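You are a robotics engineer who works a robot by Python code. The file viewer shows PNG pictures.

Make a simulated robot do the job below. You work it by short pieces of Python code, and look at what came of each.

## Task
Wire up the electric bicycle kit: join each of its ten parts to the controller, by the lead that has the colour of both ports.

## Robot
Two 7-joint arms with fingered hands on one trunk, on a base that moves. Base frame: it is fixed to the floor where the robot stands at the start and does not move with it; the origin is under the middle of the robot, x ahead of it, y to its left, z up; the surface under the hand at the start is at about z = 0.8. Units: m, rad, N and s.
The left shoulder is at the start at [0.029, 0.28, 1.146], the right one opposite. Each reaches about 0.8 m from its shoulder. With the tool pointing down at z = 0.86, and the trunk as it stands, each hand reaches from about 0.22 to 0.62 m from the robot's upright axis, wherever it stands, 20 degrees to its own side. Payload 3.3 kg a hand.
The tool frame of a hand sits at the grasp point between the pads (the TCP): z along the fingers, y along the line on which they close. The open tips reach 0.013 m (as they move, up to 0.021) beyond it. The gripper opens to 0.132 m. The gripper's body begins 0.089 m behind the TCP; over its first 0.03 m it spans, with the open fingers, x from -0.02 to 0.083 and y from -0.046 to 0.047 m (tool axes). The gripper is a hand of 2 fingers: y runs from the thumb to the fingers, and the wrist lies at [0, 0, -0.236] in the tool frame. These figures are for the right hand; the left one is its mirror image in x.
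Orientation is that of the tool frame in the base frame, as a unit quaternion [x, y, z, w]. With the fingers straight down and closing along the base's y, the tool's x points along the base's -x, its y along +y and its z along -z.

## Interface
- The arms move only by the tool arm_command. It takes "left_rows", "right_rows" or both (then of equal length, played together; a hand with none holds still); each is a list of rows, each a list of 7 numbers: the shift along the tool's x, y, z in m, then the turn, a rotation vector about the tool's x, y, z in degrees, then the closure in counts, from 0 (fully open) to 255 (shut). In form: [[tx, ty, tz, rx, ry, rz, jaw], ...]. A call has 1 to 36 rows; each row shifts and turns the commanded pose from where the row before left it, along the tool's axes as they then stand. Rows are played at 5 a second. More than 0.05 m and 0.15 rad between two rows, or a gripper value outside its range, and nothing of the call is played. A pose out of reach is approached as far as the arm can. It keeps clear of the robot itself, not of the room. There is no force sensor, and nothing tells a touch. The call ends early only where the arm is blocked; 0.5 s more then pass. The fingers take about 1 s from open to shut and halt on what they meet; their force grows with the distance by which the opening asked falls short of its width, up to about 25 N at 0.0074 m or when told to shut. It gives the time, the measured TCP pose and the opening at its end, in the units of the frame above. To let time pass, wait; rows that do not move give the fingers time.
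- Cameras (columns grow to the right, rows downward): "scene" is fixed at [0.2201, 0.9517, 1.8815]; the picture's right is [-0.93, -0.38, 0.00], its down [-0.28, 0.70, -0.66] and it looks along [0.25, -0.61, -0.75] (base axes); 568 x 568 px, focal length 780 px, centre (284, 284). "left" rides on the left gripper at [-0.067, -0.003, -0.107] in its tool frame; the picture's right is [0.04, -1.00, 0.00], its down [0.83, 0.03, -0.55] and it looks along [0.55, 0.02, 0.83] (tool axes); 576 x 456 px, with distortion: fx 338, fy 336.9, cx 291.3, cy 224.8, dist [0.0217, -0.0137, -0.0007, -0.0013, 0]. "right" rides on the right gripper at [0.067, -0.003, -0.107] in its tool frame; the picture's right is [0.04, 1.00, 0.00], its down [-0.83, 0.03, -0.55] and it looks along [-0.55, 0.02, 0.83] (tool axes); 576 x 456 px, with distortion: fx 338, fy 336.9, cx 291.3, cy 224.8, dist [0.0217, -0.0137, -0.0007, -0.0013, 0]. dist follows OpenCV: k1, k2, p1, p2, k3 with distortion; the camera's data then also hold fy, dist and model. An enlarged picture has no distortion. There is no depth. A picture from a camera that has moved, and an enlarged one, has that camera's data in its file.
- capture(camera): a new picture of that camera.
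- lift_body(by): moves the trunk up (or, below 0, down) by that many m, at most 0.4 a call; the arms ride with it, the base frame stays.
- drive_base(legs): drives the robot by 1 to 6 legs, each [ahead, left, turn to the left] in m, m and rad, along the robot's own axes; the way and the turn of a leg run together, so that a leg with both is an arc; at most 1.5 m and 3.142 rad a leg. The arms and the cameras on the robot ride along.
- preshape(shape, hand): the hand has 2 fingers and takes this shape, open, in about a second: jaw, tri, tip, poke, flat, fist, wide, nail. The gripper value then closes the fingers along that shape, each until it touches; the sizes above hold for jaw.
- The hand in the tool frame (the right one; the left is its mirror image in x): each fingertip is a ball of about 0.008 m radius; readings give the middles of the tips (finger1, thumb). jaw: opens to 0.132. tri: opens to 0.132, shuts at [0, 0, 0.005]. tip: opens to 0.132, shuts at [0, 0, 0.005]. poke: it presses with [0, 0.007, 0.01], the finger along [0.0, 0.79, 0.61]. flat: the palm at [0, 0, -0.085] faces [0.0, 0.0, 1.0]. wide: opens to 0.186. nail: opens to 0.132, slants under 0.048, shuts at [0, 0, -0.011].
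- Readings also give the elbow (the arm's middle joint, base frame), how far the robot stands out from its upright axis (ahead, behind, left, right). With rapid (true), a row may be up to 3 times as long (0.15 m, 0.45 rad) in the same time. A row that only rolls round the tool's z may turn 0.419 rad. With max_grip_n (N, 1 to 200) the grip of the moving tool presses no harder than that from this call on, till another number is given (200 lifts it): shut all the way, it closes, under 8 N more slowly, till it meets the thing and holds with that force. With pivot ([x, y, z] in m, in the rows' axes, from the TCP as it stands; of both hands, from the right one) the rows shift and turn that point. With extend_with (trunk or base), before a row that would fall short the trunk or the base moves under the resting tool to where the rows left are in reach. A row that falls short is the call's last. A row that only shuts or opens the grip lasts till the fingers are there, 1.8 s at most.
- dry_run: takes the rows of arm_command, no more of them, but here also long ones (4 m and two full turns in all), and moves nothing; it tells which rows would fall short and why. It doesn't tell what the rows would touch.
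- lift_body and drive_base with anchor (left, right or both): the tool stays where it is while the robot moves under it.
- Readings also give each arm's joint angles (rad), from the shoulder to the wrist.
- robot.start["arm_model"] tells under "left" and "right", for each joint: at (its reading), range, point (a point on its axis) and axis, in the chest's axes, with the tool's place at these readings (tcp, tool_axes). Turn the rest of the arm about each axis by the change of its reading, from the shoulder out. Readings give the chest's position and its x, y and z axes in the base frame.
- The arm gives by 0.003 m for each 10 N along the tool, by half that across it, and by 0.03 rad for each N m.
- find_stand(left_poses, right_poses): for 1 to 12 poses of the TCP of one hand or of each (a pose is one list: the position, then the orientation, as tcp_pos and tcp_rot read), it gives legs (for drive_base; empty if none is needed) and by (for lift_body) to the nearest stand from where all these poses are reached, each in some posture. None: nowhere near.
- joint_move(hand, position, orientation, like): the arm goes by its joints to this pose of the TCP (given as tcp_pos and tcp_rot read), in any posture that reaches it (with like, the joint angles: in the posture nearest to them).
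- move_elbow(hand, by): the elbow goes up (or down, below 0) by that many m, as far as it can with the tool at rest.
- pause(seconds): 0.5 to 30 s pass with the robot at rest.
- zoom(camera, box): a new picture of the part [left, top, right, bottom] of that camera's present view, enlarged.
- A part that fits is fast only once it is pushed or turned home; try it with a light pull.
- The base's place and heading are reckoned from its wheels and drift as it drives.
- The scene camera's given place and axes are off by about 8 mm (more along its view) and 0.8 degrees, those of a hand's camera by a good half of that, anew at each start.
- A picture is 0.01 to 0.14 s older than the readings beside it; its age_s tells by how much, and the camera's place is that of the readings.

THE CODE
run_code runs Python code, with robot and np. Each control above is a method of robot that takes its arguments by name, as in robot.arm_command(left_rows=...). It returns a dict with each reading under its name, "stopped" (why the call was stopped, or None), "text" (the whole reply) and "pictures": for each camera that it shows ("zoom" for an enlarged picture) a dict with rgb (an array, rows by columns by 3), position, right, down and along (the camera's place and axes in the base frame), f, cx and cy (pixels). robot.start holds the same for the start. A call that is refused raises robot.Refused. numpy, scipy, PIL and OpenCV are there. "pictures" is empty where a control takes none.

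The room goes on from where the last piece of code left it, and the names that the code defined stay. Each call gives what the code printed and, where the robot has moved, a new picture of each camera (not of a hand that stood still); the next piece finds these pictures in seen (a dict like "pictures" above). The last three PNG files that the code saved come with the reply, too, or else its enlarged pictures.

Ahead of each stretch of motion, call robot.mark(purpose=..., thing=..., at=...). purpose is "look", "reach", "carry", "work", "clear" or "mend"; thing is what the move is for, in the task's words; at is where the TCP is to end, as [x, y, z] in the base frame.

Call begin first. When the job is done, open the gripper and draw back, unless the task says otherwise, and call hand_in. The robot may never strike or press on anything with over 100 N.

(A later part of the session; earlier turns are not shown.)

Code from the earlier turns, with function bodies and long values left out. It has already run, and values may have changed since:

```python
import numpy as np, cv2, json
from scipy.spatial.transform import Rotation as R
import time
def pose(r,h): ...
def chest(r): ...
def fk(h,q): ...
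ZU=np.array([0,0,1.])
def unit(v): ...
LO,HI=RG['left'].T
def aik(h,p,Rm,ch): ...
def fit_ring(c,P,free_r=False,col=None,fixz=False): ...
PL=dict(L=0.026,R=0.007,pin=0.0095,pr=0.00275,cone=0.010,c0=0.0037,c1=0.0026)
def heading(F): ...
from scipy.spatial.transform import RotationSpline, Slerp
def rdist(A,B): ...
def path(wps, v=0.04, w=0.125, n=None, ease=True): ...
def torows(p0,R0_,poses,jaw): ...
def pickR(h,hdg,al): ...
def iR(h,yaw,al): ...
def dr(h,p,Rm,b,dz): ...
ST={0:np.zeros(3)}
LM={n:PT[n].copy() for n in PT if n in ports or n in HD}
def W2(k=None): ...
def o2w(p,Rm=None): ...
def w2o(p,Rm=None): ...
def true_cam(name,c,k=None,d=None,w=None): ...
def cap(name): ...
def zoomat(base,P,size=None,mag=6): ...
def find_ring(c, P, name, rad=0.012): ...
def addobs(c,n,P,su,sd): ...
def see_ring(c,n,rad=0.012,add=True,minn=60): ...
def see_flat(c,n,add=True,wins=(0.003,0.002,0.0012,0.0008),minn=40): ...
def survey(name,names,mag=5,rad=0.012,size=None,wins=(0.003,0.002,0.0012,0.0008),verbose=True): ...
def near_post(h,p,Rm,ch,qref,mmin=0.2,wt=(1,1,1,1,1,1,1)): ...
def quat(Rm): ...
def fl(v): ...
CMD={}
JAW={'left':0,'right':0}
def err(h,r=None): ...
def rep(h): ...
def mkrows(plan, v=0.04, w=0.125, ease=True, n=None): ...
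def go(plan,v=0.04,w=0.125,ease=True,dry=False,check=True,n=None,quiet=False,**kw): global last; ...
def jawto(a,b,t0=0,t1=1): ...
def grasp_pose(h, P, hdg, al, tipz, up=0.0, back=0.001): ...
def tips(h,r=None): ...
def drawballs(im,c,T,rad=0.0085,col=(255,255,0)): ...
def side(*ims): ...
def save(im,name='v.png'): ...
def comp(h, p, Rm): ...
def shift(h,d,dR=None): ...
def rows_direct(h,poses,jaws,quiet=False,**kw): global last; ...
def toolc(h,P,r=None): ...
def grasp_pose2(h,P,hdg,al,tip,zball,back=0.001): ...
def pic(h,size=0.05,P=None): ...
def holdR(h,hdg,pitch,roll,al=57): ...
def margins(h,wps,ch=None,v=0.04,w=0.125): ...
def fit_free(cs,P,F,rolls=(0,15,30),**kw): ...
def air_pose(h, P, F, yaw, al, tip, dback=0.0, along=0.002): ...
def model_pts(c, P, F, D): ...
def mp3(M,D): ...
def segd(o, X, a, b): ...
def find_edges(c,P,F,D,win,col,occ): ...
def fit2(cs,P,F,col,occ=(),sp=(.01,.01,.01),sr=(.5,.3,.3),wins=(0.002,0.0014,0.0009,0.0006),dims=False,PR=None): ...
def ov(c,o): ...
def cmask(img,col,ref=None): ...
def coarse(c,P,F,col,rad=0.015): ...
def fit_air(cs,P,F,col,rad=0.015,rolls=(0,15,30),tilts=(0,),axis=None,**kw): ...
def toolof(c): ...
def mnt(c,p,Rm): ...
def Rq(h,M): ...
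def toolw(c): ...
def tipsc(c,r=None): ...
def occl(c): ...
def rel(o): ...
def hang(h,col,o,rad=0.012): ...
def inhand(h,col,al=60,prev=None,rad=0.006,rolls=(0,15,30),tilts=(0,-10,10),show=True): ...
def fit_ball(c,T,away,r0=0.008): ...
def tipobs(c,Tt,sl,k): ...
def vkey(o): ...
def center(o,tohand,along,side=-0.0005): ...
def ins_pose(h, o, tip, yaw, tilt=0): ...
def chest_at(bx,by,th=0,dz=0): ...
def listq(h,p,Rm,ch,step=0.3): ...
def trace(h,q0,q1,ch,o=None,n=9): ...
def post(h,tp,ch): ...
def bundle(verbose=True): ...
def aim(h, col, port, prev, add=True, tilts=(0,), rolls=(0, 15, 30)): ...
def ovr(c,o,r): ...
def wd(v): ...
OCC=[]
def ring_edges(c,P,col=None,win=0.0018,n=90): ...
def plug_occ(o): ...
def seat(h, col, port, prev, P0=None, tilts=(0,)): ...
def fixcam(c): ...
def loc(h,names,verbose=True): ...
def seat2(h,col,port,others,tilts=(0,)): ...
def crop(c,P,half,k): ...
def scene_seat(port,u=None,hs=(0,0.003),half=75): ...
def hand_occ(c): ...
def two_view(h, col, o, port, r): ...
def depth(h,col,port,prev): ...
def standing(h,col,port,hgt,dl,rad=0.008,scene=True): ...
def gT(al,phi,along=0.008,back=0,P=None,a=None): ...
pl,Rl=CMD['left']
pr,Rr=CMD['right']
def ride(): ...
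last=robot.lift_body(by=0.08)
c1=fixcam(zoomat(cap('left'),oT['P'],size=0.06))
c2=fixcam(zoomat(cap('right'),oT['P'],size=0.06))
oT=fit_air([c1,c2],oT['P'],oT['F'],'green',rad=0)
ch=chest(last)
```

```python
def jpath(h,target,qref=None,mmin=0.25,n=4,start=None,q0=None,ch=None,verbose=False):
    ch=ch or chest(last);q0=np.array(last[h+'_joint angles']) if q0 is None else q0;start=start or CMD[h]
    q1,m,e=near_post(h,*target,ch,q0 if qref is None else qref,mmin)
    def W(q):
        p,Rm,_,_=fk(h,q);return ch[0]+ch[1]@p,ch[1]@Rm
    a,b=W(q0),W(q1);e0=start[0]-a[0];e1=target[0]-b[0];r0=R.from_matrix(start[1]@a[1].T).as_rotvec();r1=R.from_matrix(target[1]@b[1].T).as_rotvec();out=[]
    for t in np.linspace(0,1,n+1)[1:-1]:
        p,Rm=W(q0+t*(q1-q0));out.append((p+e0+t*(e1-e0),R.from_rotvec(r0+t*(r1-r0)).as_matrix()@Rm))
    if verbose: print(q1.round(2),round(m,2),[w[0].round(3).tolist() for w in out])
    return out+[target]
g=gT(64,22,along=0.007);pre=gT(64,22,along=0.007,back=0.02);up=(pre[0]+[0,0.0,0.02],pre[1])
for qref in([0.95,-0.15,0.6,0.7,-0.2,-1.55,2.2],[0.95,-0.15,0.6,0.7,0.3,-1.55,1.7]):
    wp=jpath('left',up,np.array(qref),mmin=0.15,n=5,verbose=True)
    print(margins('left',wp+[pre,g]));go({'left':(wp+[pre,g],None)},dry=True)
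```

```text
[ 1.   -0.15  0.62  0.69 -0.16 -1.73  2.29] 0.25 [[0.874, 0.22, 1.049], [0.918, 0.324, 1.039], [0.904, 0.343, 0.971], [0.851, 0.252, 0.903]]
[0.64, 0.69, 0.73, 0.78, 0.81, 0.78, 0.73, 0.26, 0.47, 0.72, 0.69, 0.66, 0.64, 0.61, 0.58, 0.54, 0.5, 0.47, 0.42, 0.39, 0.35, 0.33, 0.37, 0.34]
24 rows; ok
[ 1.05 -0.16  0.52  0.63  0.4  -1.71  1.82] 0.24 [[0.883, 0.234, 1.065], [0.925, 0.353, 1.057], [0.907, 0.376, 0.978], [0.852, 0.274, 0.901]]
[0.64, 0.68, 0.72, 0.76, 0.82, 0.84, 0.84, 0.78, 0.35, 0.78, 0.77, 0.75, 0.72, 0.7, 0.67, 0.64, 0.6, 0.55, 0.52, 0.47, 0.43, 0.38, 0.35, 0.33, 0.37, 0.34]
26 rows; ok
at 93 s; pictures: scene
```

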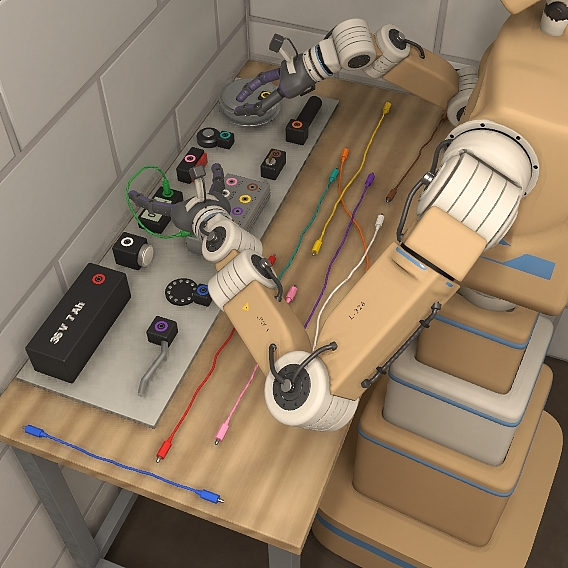

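```python
def track(h,poses,q0=None,ch=None,gain=0.12):
    # a plain least-motion tracker with mild limit avoidance, as a stand-in for the arm's own
    ch=ch or chest(last);q=np.array(last[h+'_joint angles']) if q0 is None else np.array(q0);ms=[];qs=[];Es=[]
    for p,Rm in poses:
        Q,E=aik(h,p,Rm,ch)
        if len(Q)==0: ms.append(-1);qs.append(q);continue
        d=((Q-q)**2).sum(1);m=np.minimum(Q-LO,HI-Q);cost=d+gain*(np.maximum(0,0.6-m)**2).sum(1)*6;i=cost.argmin()
        ms.append(float(m[i].min()) if d[i]<0.5 else -2);q=Q[i];qs.append(q);Es.append(E[i])
    return np.array(ms),np.array(qs),np.array(Es)
def slerp(A,B,t): return Slerp([0,1],R.from_matrix([A,B]))(t).as_matrix()
def plen(ps): return sum(max(np.linalg.norm(a[0]-b[0])/0.04,rdist(a[1],b[1])/0.125) for a,b in zip(ps[:-1],ps[1:]))
def search(h,tail,ok=lambda p,Rm:True,n=150,sp=0.05,sr=0.35,head=(),mid0=None,q0=None,ch=None,start=None,seed=0,lam=0.012,cap_=0.35):
    rg=np.random.default_rng(seed);start=start or CMD[h];a=(list(head) or [start])[-1];b=tail[0];res_=[]
    base=mid0 or [((1-t)*a[0]+t*b[0],slerp(a[1],b[1],t)) for t in(0.5,)];bestm=base;bs=-9
    for i in range(n):
        k=0 if i==0 else (1 if i<n/2 else 0.4);src=base if i<n/2 else bestm
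        m=[(p+rg.normal(0,sp*k,3),R.from_rotvec(rg.normal(0,sr*k,3)).as_matrix()@Rm) for p,Rm in src];wp=list(head)+m+list(tail);ps=path([start]+wp,0.05,0.15,ease=False)
        if not all(ok(*x) for x in ps): continue
        ms,qs,_=track(h,ps,q0,ch);sc=min(ms.min(),cap_)-lam*plen([start]+ps);res_.append((sc,float(ms.min()),len(ps),wp,qs[-1]))
        if sc>bs: bs,bestm=sc,m
    return sorted(res_,key=lambda r:-r[0])
okp=lambda p,Rm:p[0]<0.80 and p[2]>0.855 and (p-0.107*Rm[:,2]-0.083*Rm[:,0])[0]<0.86
t0=time.time();rs_=search('left',[up,pre,g],okp,n=240);print(time.time()-t0)
for r in rs_[:4]:
    print(round(r[0],2),round(r[1],2),r[2],r[3][0][0].round(3),r[4].round(2),end=' ')
    if go({'left':(r[3],None)},dry=True): break
```

```text
8.568002939224243
0.09 0.31 16 [0.771 0.077 0.864] [ 1.04 -0.06  0.6   0.4  -0.36 -1.51  2.46] 20 rows; ok
at 93 s; pictures: scene
```

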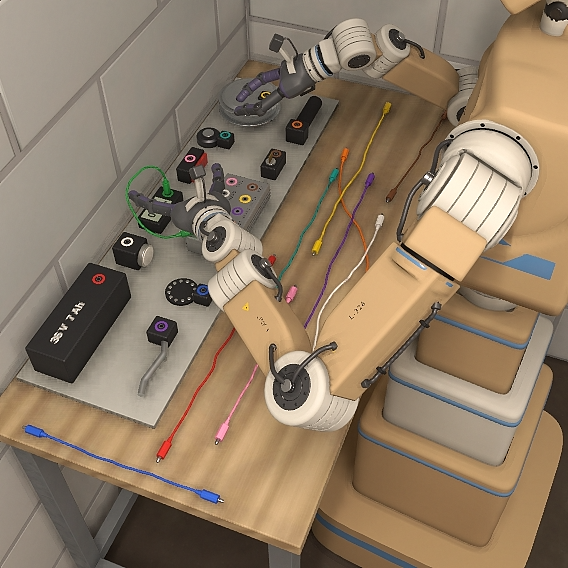

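```python
okp=lambda p,Rm:p[0]<0.80 and (p[2]>0.90 or (np.linalg.norm((p-pre[0])[:2])<0.014 and rdist(Rm,pre[1])<0.15)) and (p-0.107*Rm[:,2]-0.083*Rm[:,0])[0]<0.86
rs_=search('left',[up,pre,g],okp,n=400,sp=0.04)
for r in rs_[:5]:
    print(round(r[0],2),round(r[1],2),r[2],r[3][0][0].round(3),r[3][0][1][:,2].round(2),r[4].round(2),end=' ')
    if go({'left':(r[3],None)},dry=True): break
wpT=r[3]
```

```text
0.05 0.28 17 [0.784 0.126 0.903] [ 0.42 -0.03 -0.91] [ 1.03 -0.07  0.61  0.42 -0.32 -1.53  2.42] 21 rows; ok
at 93 s; pictures: scene
```

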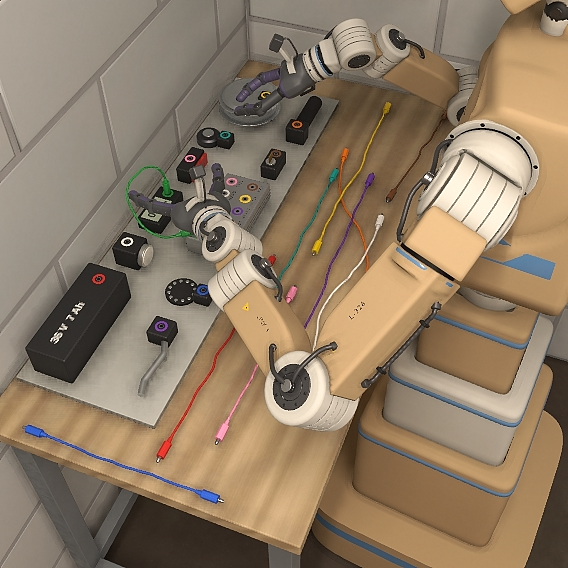

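```python
go({'left':(wpT[:-1],jawto(0,206,0,0.4))},v=0.035,w=0.115,max_grip_n=5)
print(last['left_joint angles'],last['left_fingertips'])
oT2=hang('left','green',oT,rad=0.006)
c2=fixcam(zoomat(cap('right'),oT['P'],size=0.09));im=ov(oT2['c'],oT2);drawballs(im,oT2['c'],tipsc(oT2['c']),0.008)
save(side(im,c2['rgb']))
```

```text
left t 98.3 p [0.7596, 0.0949, 0.8805] err mm/mrad [ 0.1 -1.7  1.7] [ 4.  3. -3.] w 0.0268 marg 0.34 stop None
[1.026, -0.061, 0.658, 0.515, -0.543, -1.63, 2.606] [[0.0004, 0.02, 0.0051], [0.0004, -0.0215, 0.0047]]
[0.7544 0.0761 0.8576] along 15.3 tohand -18.9 side -0.9 mm; alpha 63.8 sidetilt 0.4 roll 5.8; n 110/146 rms 0.11
at 98 s; pictures: scene, left, v.png
```

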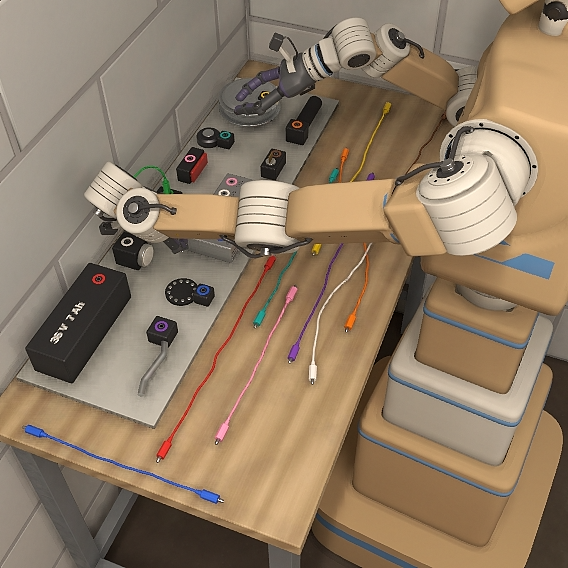

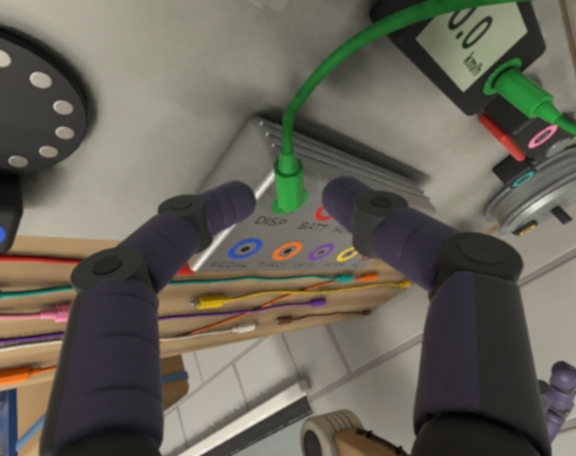

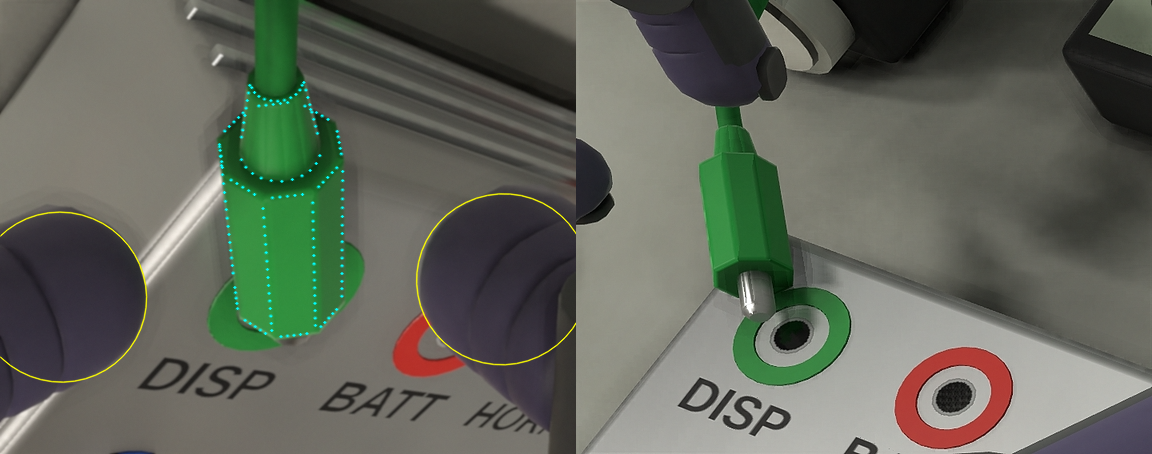

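```python
d=center(oT2,0.0005,0.0065,side=-0.0007);print(d)
go({'left':([shift('left',d)],None)},v=0.008)
oT2=hang('left','green',oT2,rad=0.004)
c2=fixcam(zoomat(cap('right'),oT['P'],size=0.07));im=ov(oT2['c'],oT2);drawballs(im,oT2['c'],tipsc(oT2['c']),0.008)
save(side(im,c2['rgb']))
```

```text
[-0.00131792 -0.01136724 -0.01794189]
left t 99.6 p [0.7581, 0.0839, 0.8631] err mm/mrad [-0.1 -1.3  2.2] [ 3.  4. -5.] w 0.0268 marg 0.35 stop None
[0.757  0.0762 0.859 ] along 5.9 tohand 0.5 side -0.1 mm; alpha 63.2 sidetilt 0.2 roll 6.3; n 100/145 rms 0.12
at 100 s; pictures: scene, left, v.png
```

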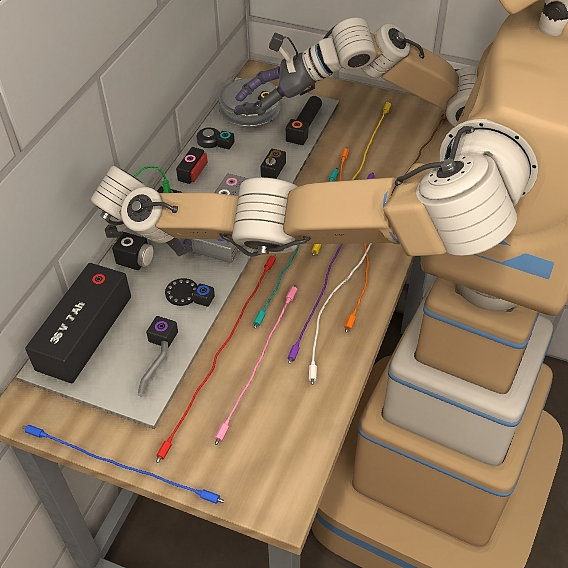

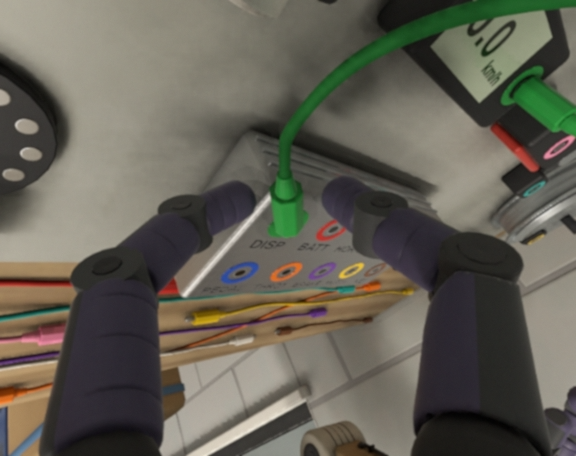

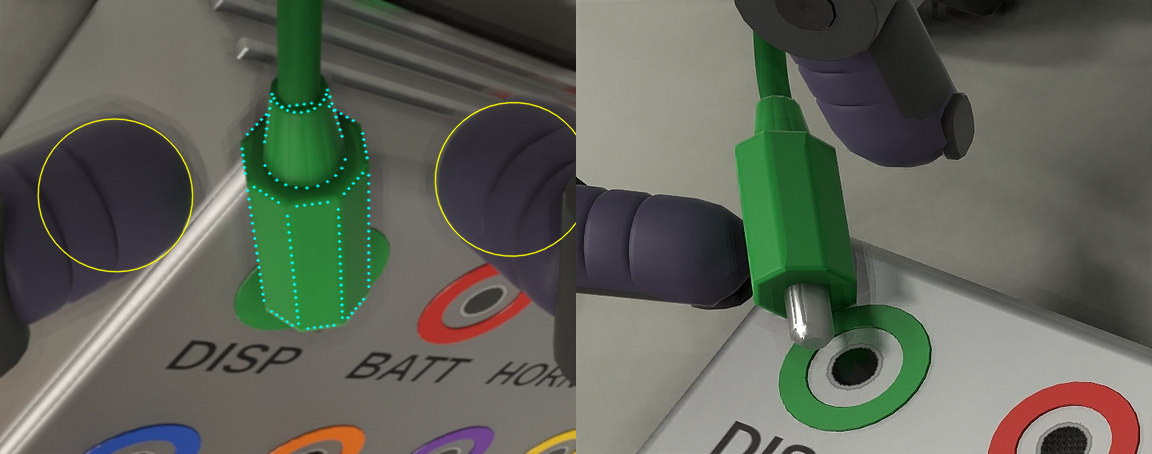

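```python
rows_direct('left',[CMD['left']]*2,[255,255],max_grip_n=6);print(last['left_fingertips'])
hL=inhand('left','green',prev=oT2,tilts=(0,))
c2=fixcam(zoomat(cap('right'),oT['P'],size=0.07));im=ov(hL['c'],hL);drawballs(im,hL['c'],tipsc(hL['c']),0.008)
save(side(im,c2['rgb']))
hv=ins_pose('left',hL,LM['C_green']+[0,0,0.032],20)
lift=shift('left',[-0.002,0.006,0.022])
okp=lambda p,Rm:p[0]<0.79 and p[1]<0.14 and (p[2]>0.888 or np.linalg.norm((p-lift[0])[:2])<0.01) and p[2]<0.94 and (p-0.107*Rm[:,2]-0.083*Rm[:,0])[0]<0.86
rs_=search('left',[hv],okp,n=300,sp=0.02,head=[lift])
for r in rs_[:5]:
    print(round(r[0],2),round(r[1],2),r[2],r[3][1][0].round(3),r[3][1][1][:,2].round(2),r[4].round(2),end=' ')
    if go({'left':(r[3],None)},dry=True): break
wpT=r[3]
```

```text
left t 101.1 p [0.7597, 0.084, 0.8622] err mm/mrad [ 1.5 -1.2  1.3] [ 3.  4. -5.] w 0.0104 marg 0.35 stop None
[[-0.0006, 0.0123, 0.0053], [-0.0003, -0.0132, 0.0043]]
left along 5.2 tohand 1.6 side -0.5 mm; alpha 63.5 sidetilt 1.3 roll 3.5; n 90/130 rms 0.12
0.13 0.31 14 [0.779 0.138 0.903] [ 0.18 -0.08 -0.98] [ 0.46  0.5  -1.12  1.81  0.44 -0.83  2.22] 17 rows; ok
at 101 s; pictures: scene, left, v.png
```

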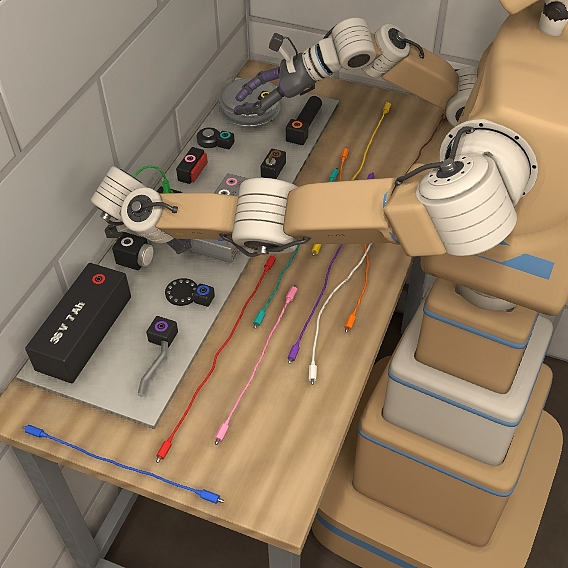

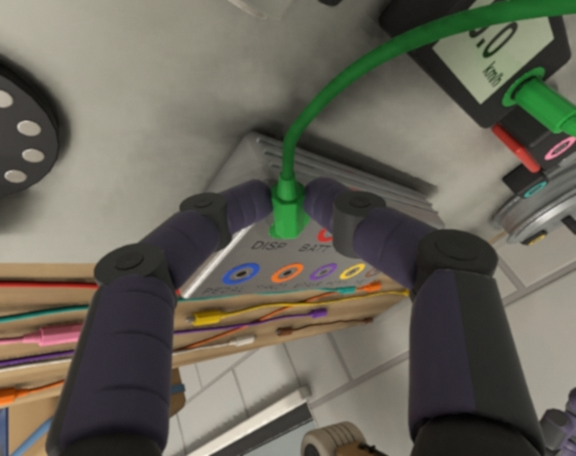

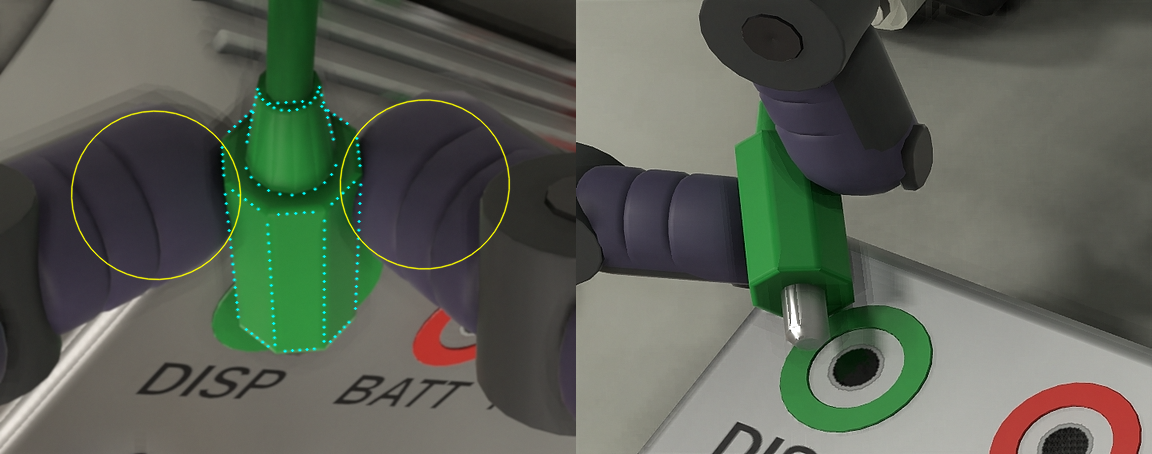

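```python
robot.mark(purpose='carry',thing='green plug into the controller',at=fl(hv[0]))
go({'left':(wpT,None)},v=0.025,w=0.11,check=False);print(last['left_joint angles'],last['left_fingertips'])
hL,rL,c2=aim('left','green','C_green',hL,tilts=(0,-6,6))
n=two_view('left','green',hL,'C_green',rL);cc=crop(n['cs'],n['P'],75,3)
save(side(ovr(c2,hL,rL),ov(hL['c'],hL),ov(cc,n)))
```

```text
left t 105.6 p [0.734, 0.0627, 0.9065] err mm/mrad [-0.4  0.9  2.3] [ 3. -0. -2.] w 0.0109 marg 0.69 stop None
[0.504, 0.518, -1.199, 1.826, 0.487, -0.862, 2.248] [[-0.0002, 0.0122, 0.0052], [-0.0003, -0.0132, 0.0043]]
left along 3.8 tohand 1.9 side -1.3 mm; alpha 60.2 sidetilt 0.2 roll 2.4; n 101/124 rms 0.08
  port C_green n 175 rms 0.04 map off [-0.2 -0.9  0.6] pin->hole [  0.9  -0.1 -27.3] face height 34.8 tilt [ 2.8 -2. ]
  two views: face-port [-0.4  0.1 33. ] tip [-0.2 -0.2 25.5] scene edges 97 moved [ 1.1 -0.3 -1.8]
at 106 s; pictures: scene, left, v.png
```

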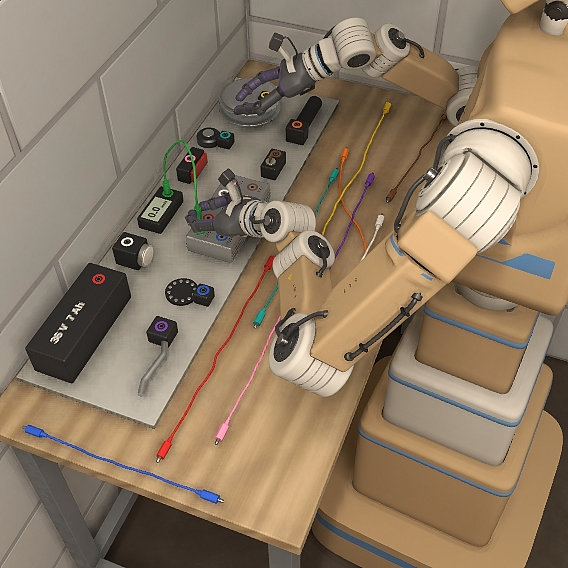

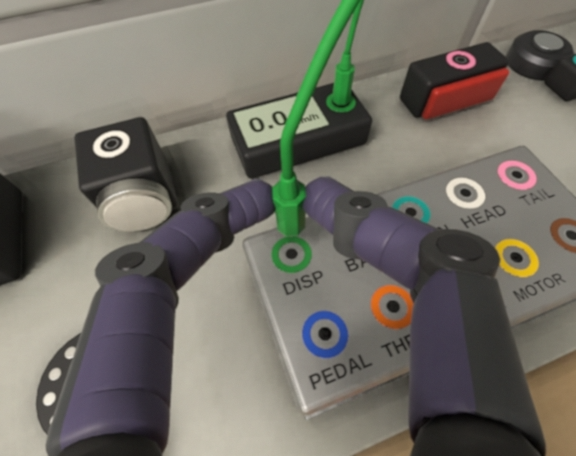

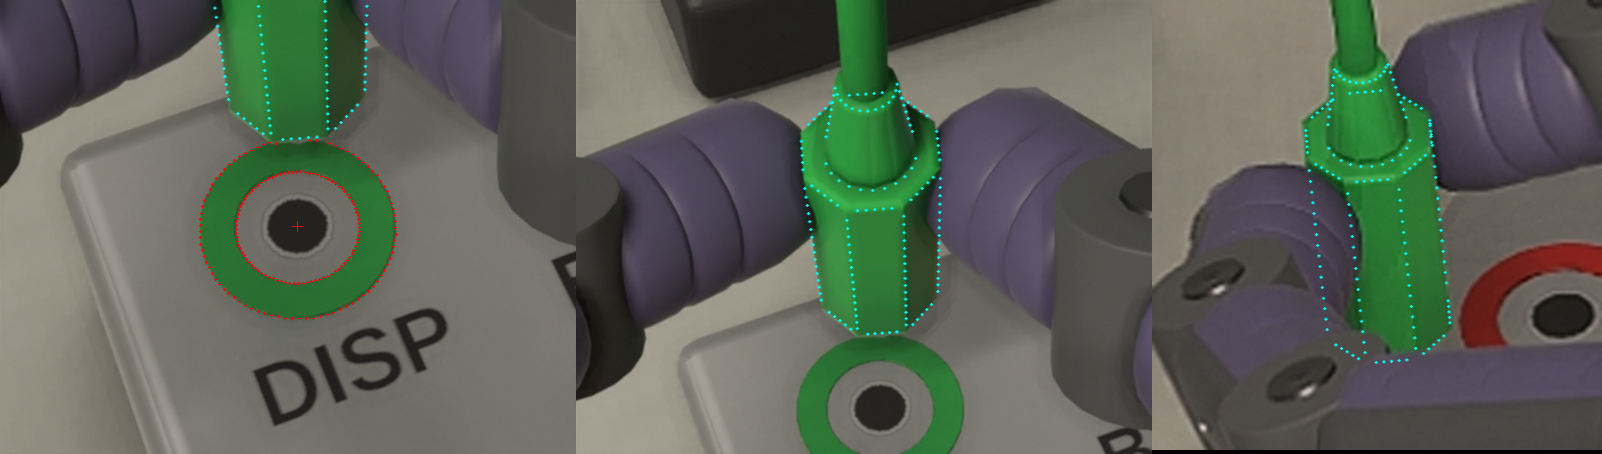

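```python
def align(h,n,port,hgt):
    # commanded pose that stands the plug upright with its face hgt over the port; n: fit in the map's frame
    a=n['F'][:,0];face=n['P']+a*PL['L']/2;ax=np.cross(a,-ZU);dR=R.from_rotvec(ax).as_matrix()
    p,Rm=toolw(n['c0']);p=p+n['shift'];pn=LM[port]+[0,0,hgt]+dR@(p-face)
    Q=W2()[1];return CMD[h][0]+Q.T@(pn-p),Q.T@dR@Q@CMD[h][1]
def look(h,col,port,prev,tilts=(0,),others=(),scene=True,rolls=(0,15,30)):
    o=inhand(h,col,prev=prev,tilts=tilts,rolls=rolls);face=o['P']+o['F'][:,0]*PL['L']/2;base=cap(h);c=zoomat(base,LM[port],size=0.05)
    OCC[:]=plug_occ(o)+occl(c);P,sc=find_ring(c,LM[port],port,0.004);cands=[fit_ring(c,x) for x in(P,LM[port])];OCC[:]=[]
    cands=[r for r in cands if r and np.linalg.norm(r['P']-LM[port])<0.006];r=max(cands,key=lambda r:r['n']) if cands else None
    D=[];w=[]
    if r and r['n']>=70: D.append(LM[port]-r['P']);w.append((r['n']/180)**4*3)
    if r and r['n']>=130: addobs(c,port,r['P'],0.00015,0.0008)
    if others:
        for k,x in survey(h,others,mag=5,size=0.06,rad=0.004,verbose=False).items(): D.append(LM[k]-x['P']);w.append((x['n']/180)**4*(0.15/x['dep'])**2)
    d=np.array(w)@np.array(D)/sum(w) if D else np.zeros(3)
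    c1=dict(o['c']);c1['p']=c1['p']+d;oc=[(a+d,b+d,rr) for a,b,rr in hand_occ(o['c'])];n=dict(o);n['P']=o['P']+d;cs=None;ns=0
    if scene:
        cs=zoomat(cap('scene'),o['P']+d);m=fit2([c1,cs],o['P']+d,o['F'],col,occ=oc,wins=(0.0014,0.0009,0.0006))
        if m and len(m['Es'][1])>=25: n=m;ns=len(m['Es'][1])
    a=n['F'][:,0];face=n['P']+a*PL['L']/2;n.update(c0=o['c'],shift=d,h=(face-LM[port])[2],tip=face+a*0.0075-LM[port],ns=ns)
    p,Rm=toolw(o['c']);n['Pt']=Rm.T@(n['P']-d-p);n['Ft']=Rm.T@n['F'];n['c']=o['c']
    print('  %s ring n %s, view shift %s (%d rings); tip xy %s, face height %.1f, tilt %s, scene edges %d, depth fix %.1f'%(port,r and r['n'],(d*1e3).round(1),len(D),(n['tip'][:2]*1e3).round(1),n['h']*1e3,np.degrees(a[:2]).round(1),ns,(n['P']-o['P']-d)@c1['M'][2]*1e3))
    ims=[ov(c1,n)]
    if cs: ims.append(ov(crop(cs,n['P'],75,3),n))
    n['im']=side(*ims);return n
n.update(c0=hL['c'],shift=LM['C_green']-rL['P'])
robot.mark(purpose='work',thing='green plug into the controller',at=fl(CMD['left'][0]-[0,0,0.031]))
go({'left':([align('left',n,'C_green',0.022),align('left',n,'C_green',0.0115)],None)},v=0.008,check=False,max_grip_n=14)
n=look('left','green','C_green',hL,others=['C_blue','C_white']);save(n['im']);print(last['left_fingertips'])
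```

```text
left t 107.5 p [0.7371, 0.06, 0.8859] err mm/mrad [ 1.6 -1.1  3. ] [ 1. -1.  2.] w 0.0097 marg 0.73 stop None
left along 3.8 tohand 2.1 side -1.2 mm; alpha 61.0 sidetilt 0.1 roll 2.0; n 97/128 rms 0.10
  C_green ring n 108, view shift [ 1.5 -0.1 -0.1] (3 rings); tip xy [ 2.2 -0.7], face height 11.4, tilt [-0.3  0. ], scene edges 88, depth fix 1.7
[[-0.0005, 0.0115, 0.005], [-0.0003, -0.0132, 0.0043]]
at 108 s; pictures: scene, left, v.png
```

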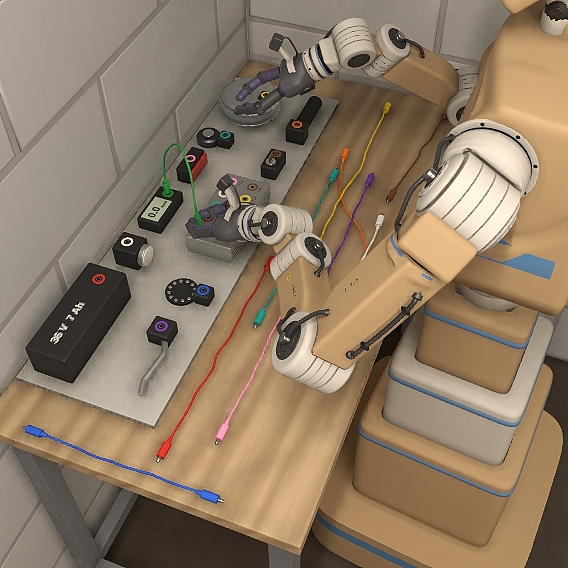

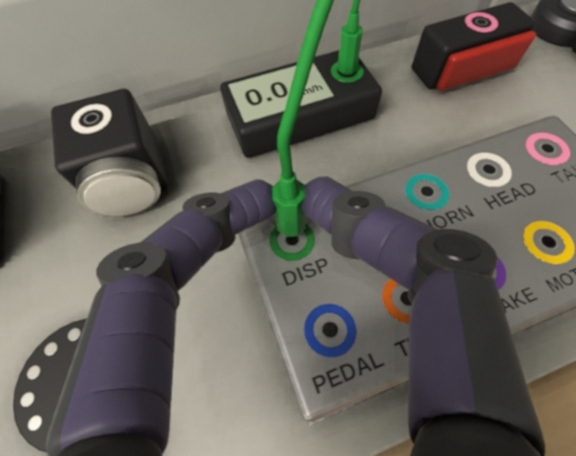

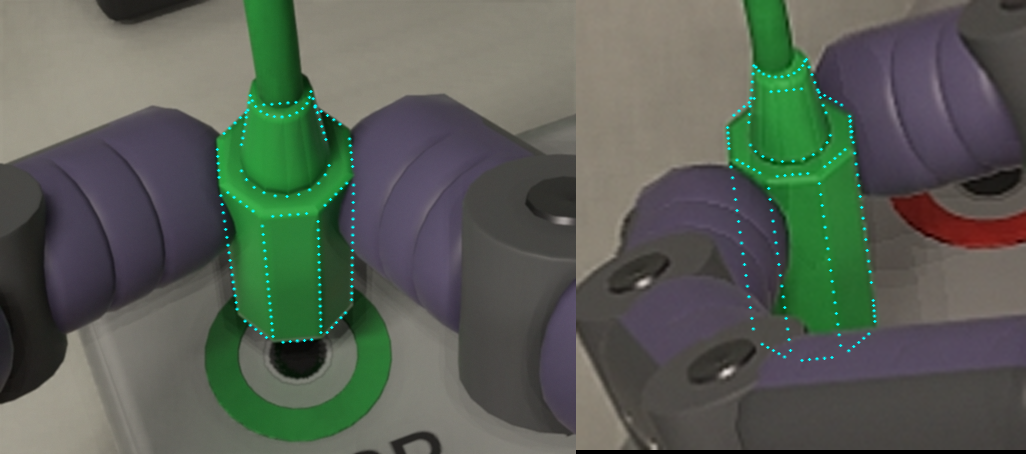

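```python
def nudge(h,n,hgt,gain=1.0):
    return shift(h,wd([-n['tip'][0]*gain,-n['tip'][1]*gain,hgt-n['h']]))
go({'left':([nudge('left',n,0.010)],None)},v=0.003,check=False)
n=look('left','green','C_green',n,others=['C_blue','C_white']);im=n['im']
def push(h,n,over=0.0,grip=20):
    zt=CMD[h][1][:,2];f=unit(zt*[1,1,0]);a=nudge(h,n,n['h']-0.002,0.8);b=nudge(h,n,0.003,0.8);c=nudge(h,n,over,0.8);c=(c[0]+f*0.3*(0.003-over),c[1])
    go({h:([a,b,c],None)},v=0.003,check=False,max_grip_n=grip)
if np.linalg.norm(n['tip'][:2])<0.0011:
    push('left',n,over=-0.0005);n=look('left','green','C_green',n,others=['C_blue','C_white']);im=n['im']
save(im);print(last['left_fingertips'])
```

```text
left t 108.5 p [0.7337, 0.0599, 0.8834] err mm/mrad [ 0.4 -1.9  1.9] [2. 0. 2.] w 0.0096 marg 0.74 stop None
left along 3.4 tohand 2.2 side -1.1 mm; alpha 60.4 sidetilt 0.8 roll 2.4; n 96/131 rms 0.10
  C_green ring n 85, view shift [ 0.8  1.1 -0.3] (3 rings); tip xy [-0.4  0.2], face height 9.3, tilt [-0.2  0.8], scene edges 89, depth fix 2.6
left t 110.0 p [0.7358, 0.0621, 0.8783] err mm/mrad [1.2 0.8 6.7] [-3. -5. -0.] w 0.0094 marg 0.74 stop None
left along 2.3 tohand 2.9 side -0.6 mm; alpha 62.8 sidetilt -1.2 roll -1.6; n 94/129 rms 0.10
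  C_green ring n 83, view shift [ 0.   1.1 -0.4] (3 rings); tip xy [-0.1  0.1], face height 5.2, tilt [-2.8 -0.6], scene edges 99, depth fix 2.5
[[-0.0005, 0.0115, 0.005], [-0.0001, -0.0105, 0.0026]]
at 110 s; pictures: scene, left, v.png
```

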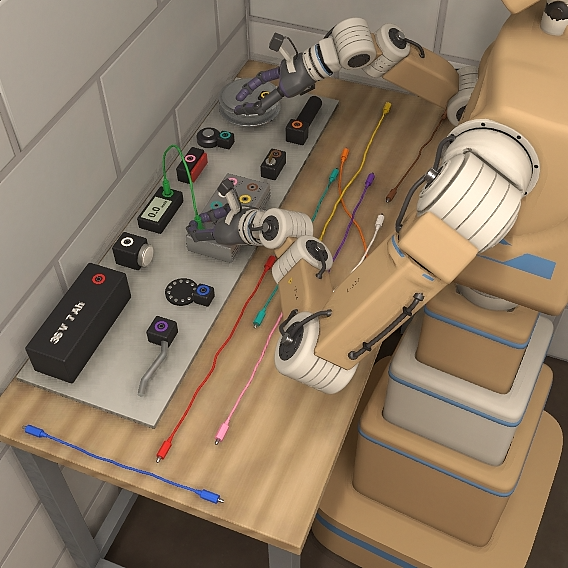

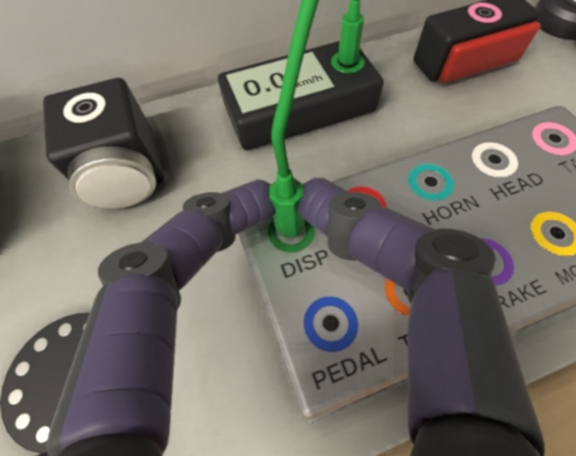

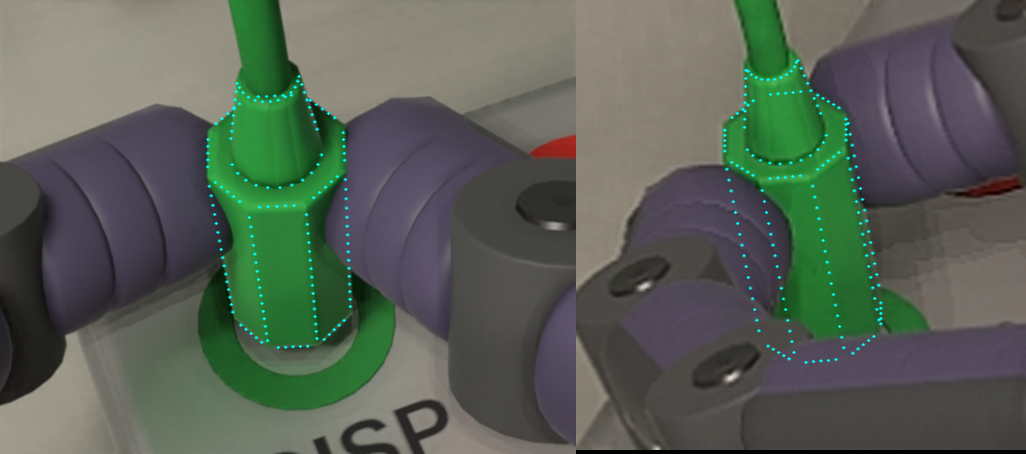

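```python
go({'left':([shift('left',[-0.002,0.0,0.0])],None)},v=0.001,check=False)
n=look('left','green','C_green',n,others=['C_blue','C_white']);print(last['left_fingertips'])
c2=zoomat(cap('right'),LM['C_green']+[0,0,0.012],size=0.06)
save(side(n['im'],c2['rgb']))
```

```text
left t 110.9 p [0.7344, 0.0601, 0.8764] err mm/mrad [ 1.8 -1.2  4.8] [-2. -5.  3.] w 0.0095 marg 0.74 stop None
left along 2.0 tohand 2.6 side -0.4 mm; alpha 60.1 sidetilt -0.7 roll -1.3; n 95/129 rms 0.11
  C_green ring n 78, view shift [ 1.3  0.7 -0.4] (3 rings); tip xy [0.3 0.1], face height 4.9, tilt [ 0.2 -1.1], scene edges 87, depth fix 2.7
[[-0.0005, 0.0115, 0.005], [-0.0001, -0.0105, 0.0026]]
at 111 s; pictures: scene, v.png
```

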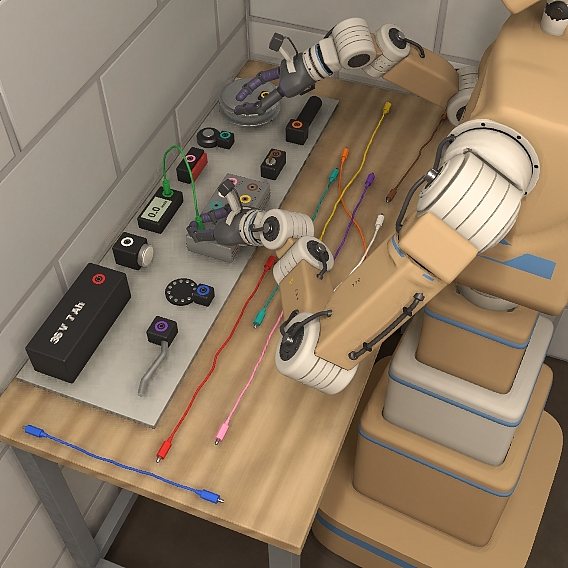

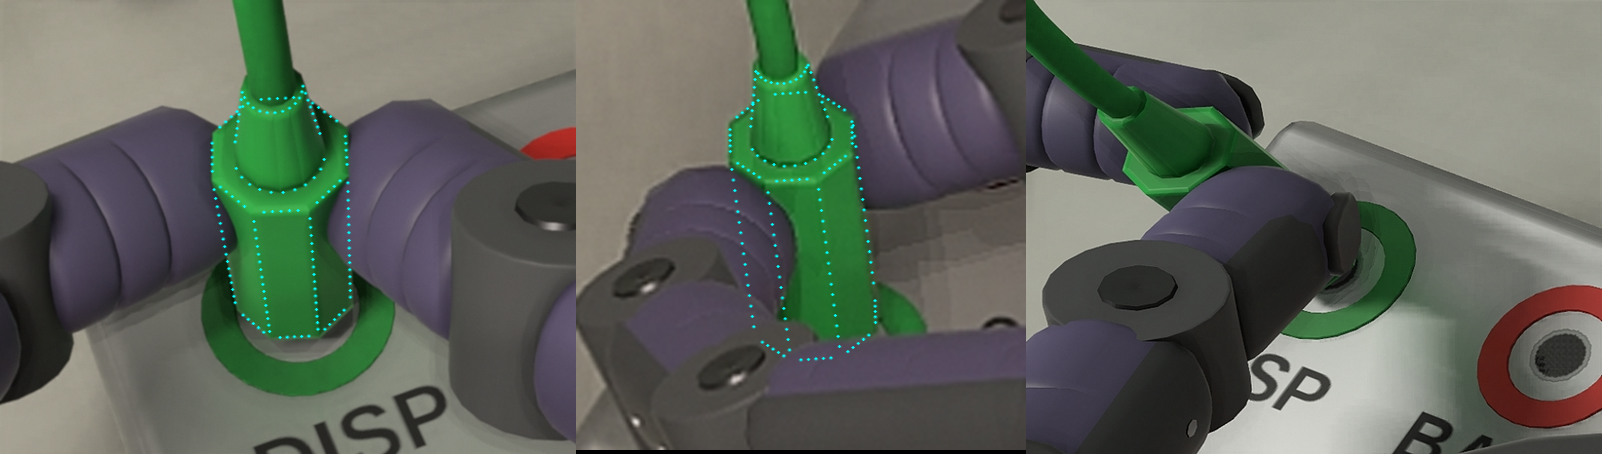

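```python
f=unit(CMD['left'][1][:,2]*[1,1,0])
for i in range(2):
    go({'left':([shift('left',[0,0,-0.0025]+f*0.0004)],None)},v=0.002,check=False,max_grip_n=25)
    n=look('left','green','C_green',n,others=['C_blue','C_white']);print(last['left_fingertips'])
    if n['h']<0.0015: break
save(n['im'])
```

```text
left t 111.9 p [0.7344, 0.0597, 0.8763] err mm/mrad [ 1.4 -1.5  7.2] [-5. -8.  3.] w 0.0095 marg 0.72 stop None
left along 1.7 tohand 3.0 side -0.5 mm; alpha 61.6 sidetilt -0.4 roll -1.6; n 95/129 rms 0.10
  C_green ring n 78, view shift [1.1 1.  1.2] (3 rings); tip xy [0.2 0.1], face height 4.1, tilt [-1.1 -0.3], scene edges 88, depth fix 2.9
[[-0.0005, 0.0115, 0.005], [-0.0001, -0.0105, 0.0026]]
left t 112.9 p [0.7355, 0.0604, 0.8748] err mm/mrad [ 2.1 -0.6  8.2] [-3. -8.  2.] w 0.0094 marg 0.72 stop None
left along 2.0 tohand 3.1 side -0.6 mm; alpha 62.8 sidetilt -0.6 roll -2.0; n 87/129 rms 0.10
  C_green ring n 70, view shift [ 1.   0.3 -1.3] (3 rings); tip xy [-0.3  0.1], face height 1.0, tilt [-2.7  0.2], scene edges 100, depth fix 2.7
[[-0.0005, 0.0115, 0.005], [-0.0001, -0.0105, 0.0026]]
at 113 s; pictures: scene, left, v.png
```

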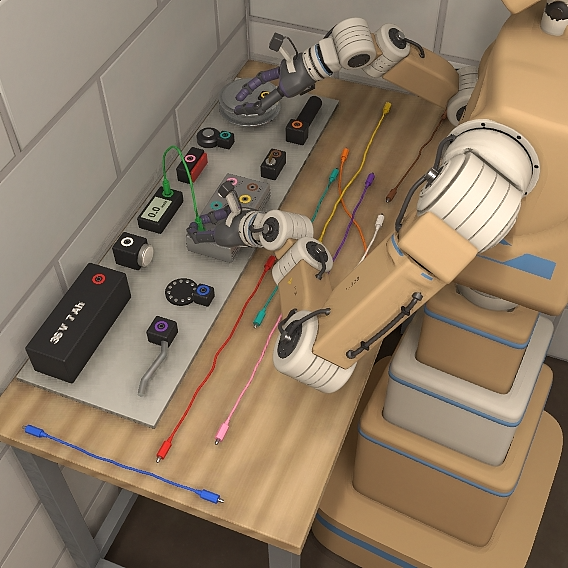

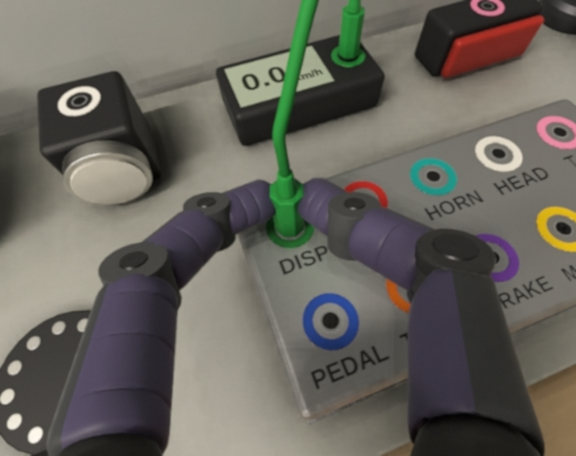

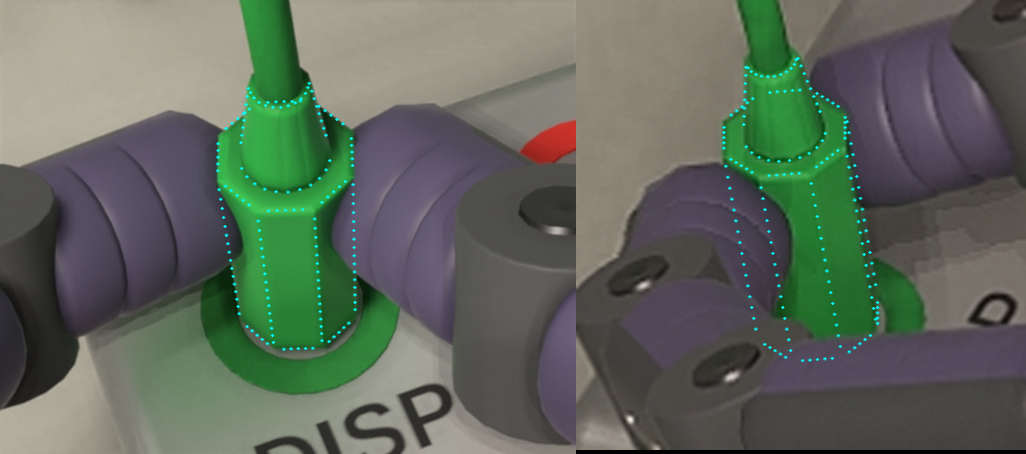

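```python
go({'left':([shift('left',[0,0,-0.0025]-f*0.0008)],None)},v=0.002,check=False)
n=look('left','green','C_green',n,others=['C_blue','C_white']);print(last['left_fingertips'])
save(n['im'])
```

```text
left t 113.9 p [0.7351, 0.0617, 0.8734] err mm/mrad [2.5 0.4 9.3] [-3. -8.  2.] w 0.0095 marg 0.72 stop None
left along 1.8 tohand 2.9 side -0.6 mm; alpha 61.1 sidetilt -0.4 roll -1.4; n 97/128 rms 0.09
  C_green ring n 40, view shift [ 0.8 -0.3  0.8] (2 rings); tip xy [-0.2  0.1], face height 0.2, tilt [-1.  -0.4], scene edges 90, depth fix 2.7
[[-0.0005, 0.0115, 0.005], [-0.0001, -0.0105, 0.0026]]
at 114 s; pictures: scene, v.png
```

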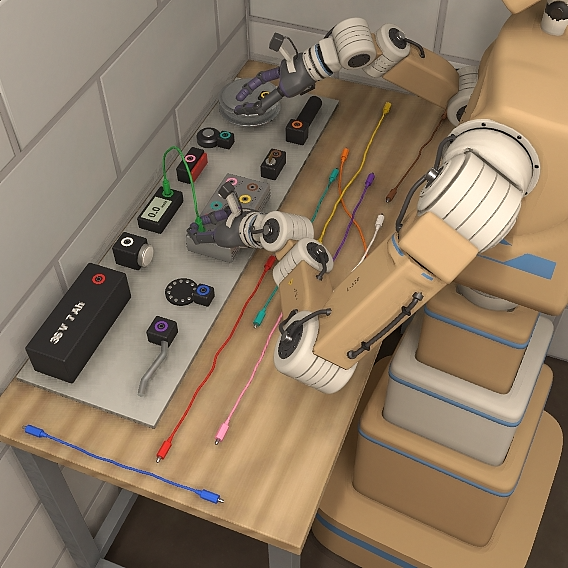

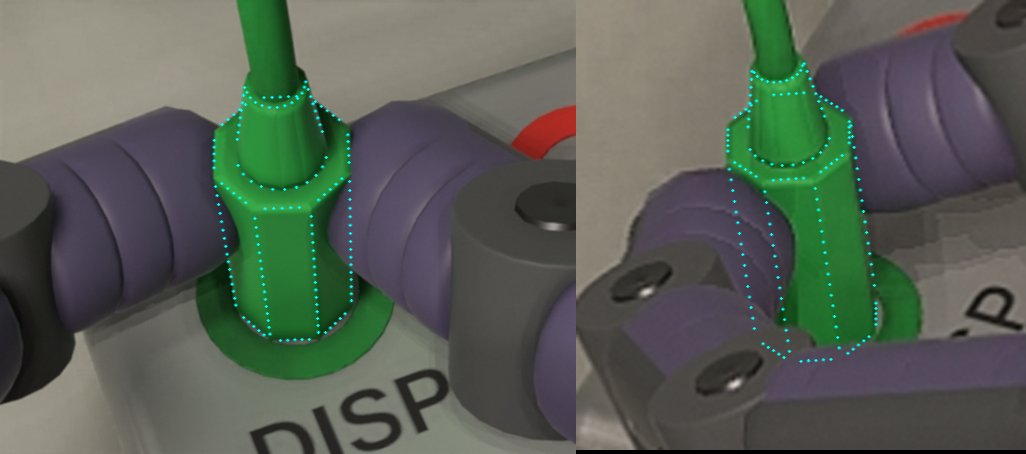

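```python
def release(h,unload,tail,jaw=216,other=None,v=0.035,w=0.12,jaw2=None):
    # take the push off, open a little, draw straight back, then go on along tail
    global last
    p,Rm=CMD[h];zt=Rm[:,2];p0=(p+[0,0,unload],Rm);back=(p0[0]-zt*0.02,Rm)
    ps=path([p0,back]+list(tail),v,w);poses=[p0,p0,(p0[0]-zt*0.004,Rm)]+[x for x in ps if np.linalg.norm(x[0]-p0[0])>0.008]
    jaws=[JAW[h],jaw]+[jaw if jaw2 is None or np.linalg.norm(x[0]-p0[0])<0.06 else jaw2 for x in poses[2:]]
    rows=torows(*CMD[h],poses,jaws);d=robot.dry_run(**{h+'_rows':rows});bad=[d[k] for k in d if 'short' in k]
    if bad: raise RuntimeError('not run: '+str(bad))
    rows_direct(h,poses,jaws)
robot.mark(purpose='clear',thing='green plug at the controller',at=[0.62,0.17,0.95])
zt=CMD['left'][1][:,2]
release('left',0.0075,[(CMD['left'][0]-zt*0.05+[0,0,0.008],CMD['left'][1]),(np.array([0.63,0.2,0.925]),iR('left',20,50))])
robot.mark(purpose='mend',thing='green plug at the display',at=fl(w2o(LM['P_green'])+[0,0,0.022]))
last=robot.drive_base(legs=[[0.0,0.0,0.101]]);print(last['robot x, y, heading'],last['stopped'],last['stands out'])
ST[4]=ST[3].copy();CUR=4;ride()
survey('right',['C_red','C_brown','C_pink','C_white','C_teal','P_brown','P_pink','P_white'],mag=5,size=0.06,verbose=False)
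survey('left',['P_blue','P_purple','P_red','P_white','redL'],mag=5,size=0.06,verbose=False)
bundle()
dr_=loc('right',['C_red','C_white','C_teal','P_pink'])
o1=standing('right','green','P_green',0.003,dr_);o2=standing('right','green','C_green',0.0,dr_);save(side(o1['im'],o2['im']))
```

```text
left t 118.0 p [0.6314, 0.199, 0.9264] err mm/mrad [ 1.4 -1.   1.4] [ 1. -2. -1.] w 0.0199 marg 0.11 stop None
[0.2073, -0.0194, 0.001] None [0.56, 0.309, 0.603, 0.34]
cost 46.8 n 226 zp 0.8057 zc 0.8518 ks 0.0022 stance [ 1.6 -0.5 -1.8]
right view shift [-0.3  0.2 -1.1] {'C_white': [0.0, 0.0, 0.0]}
  face-port [-0.2 -0.2  1.9] tilt [-2.2 -0.3] [152, 143] along 137.3 tohand -123.0 side -19.7 mm; alpha 59.8 sidetilt -0.7 roll -4.3; n 227/295 rms 0.10
  face-port [-0.   0.3 -0.2] tilt [-0.7  0.6] [111, 135] along 133.6 tohand -52.1 side -139.3 mm; alpha 58.1 sidetilt -0.9 roll 0.8; n 194/246 rms 0.10
at 119 s; pictures: scene, right, left
```

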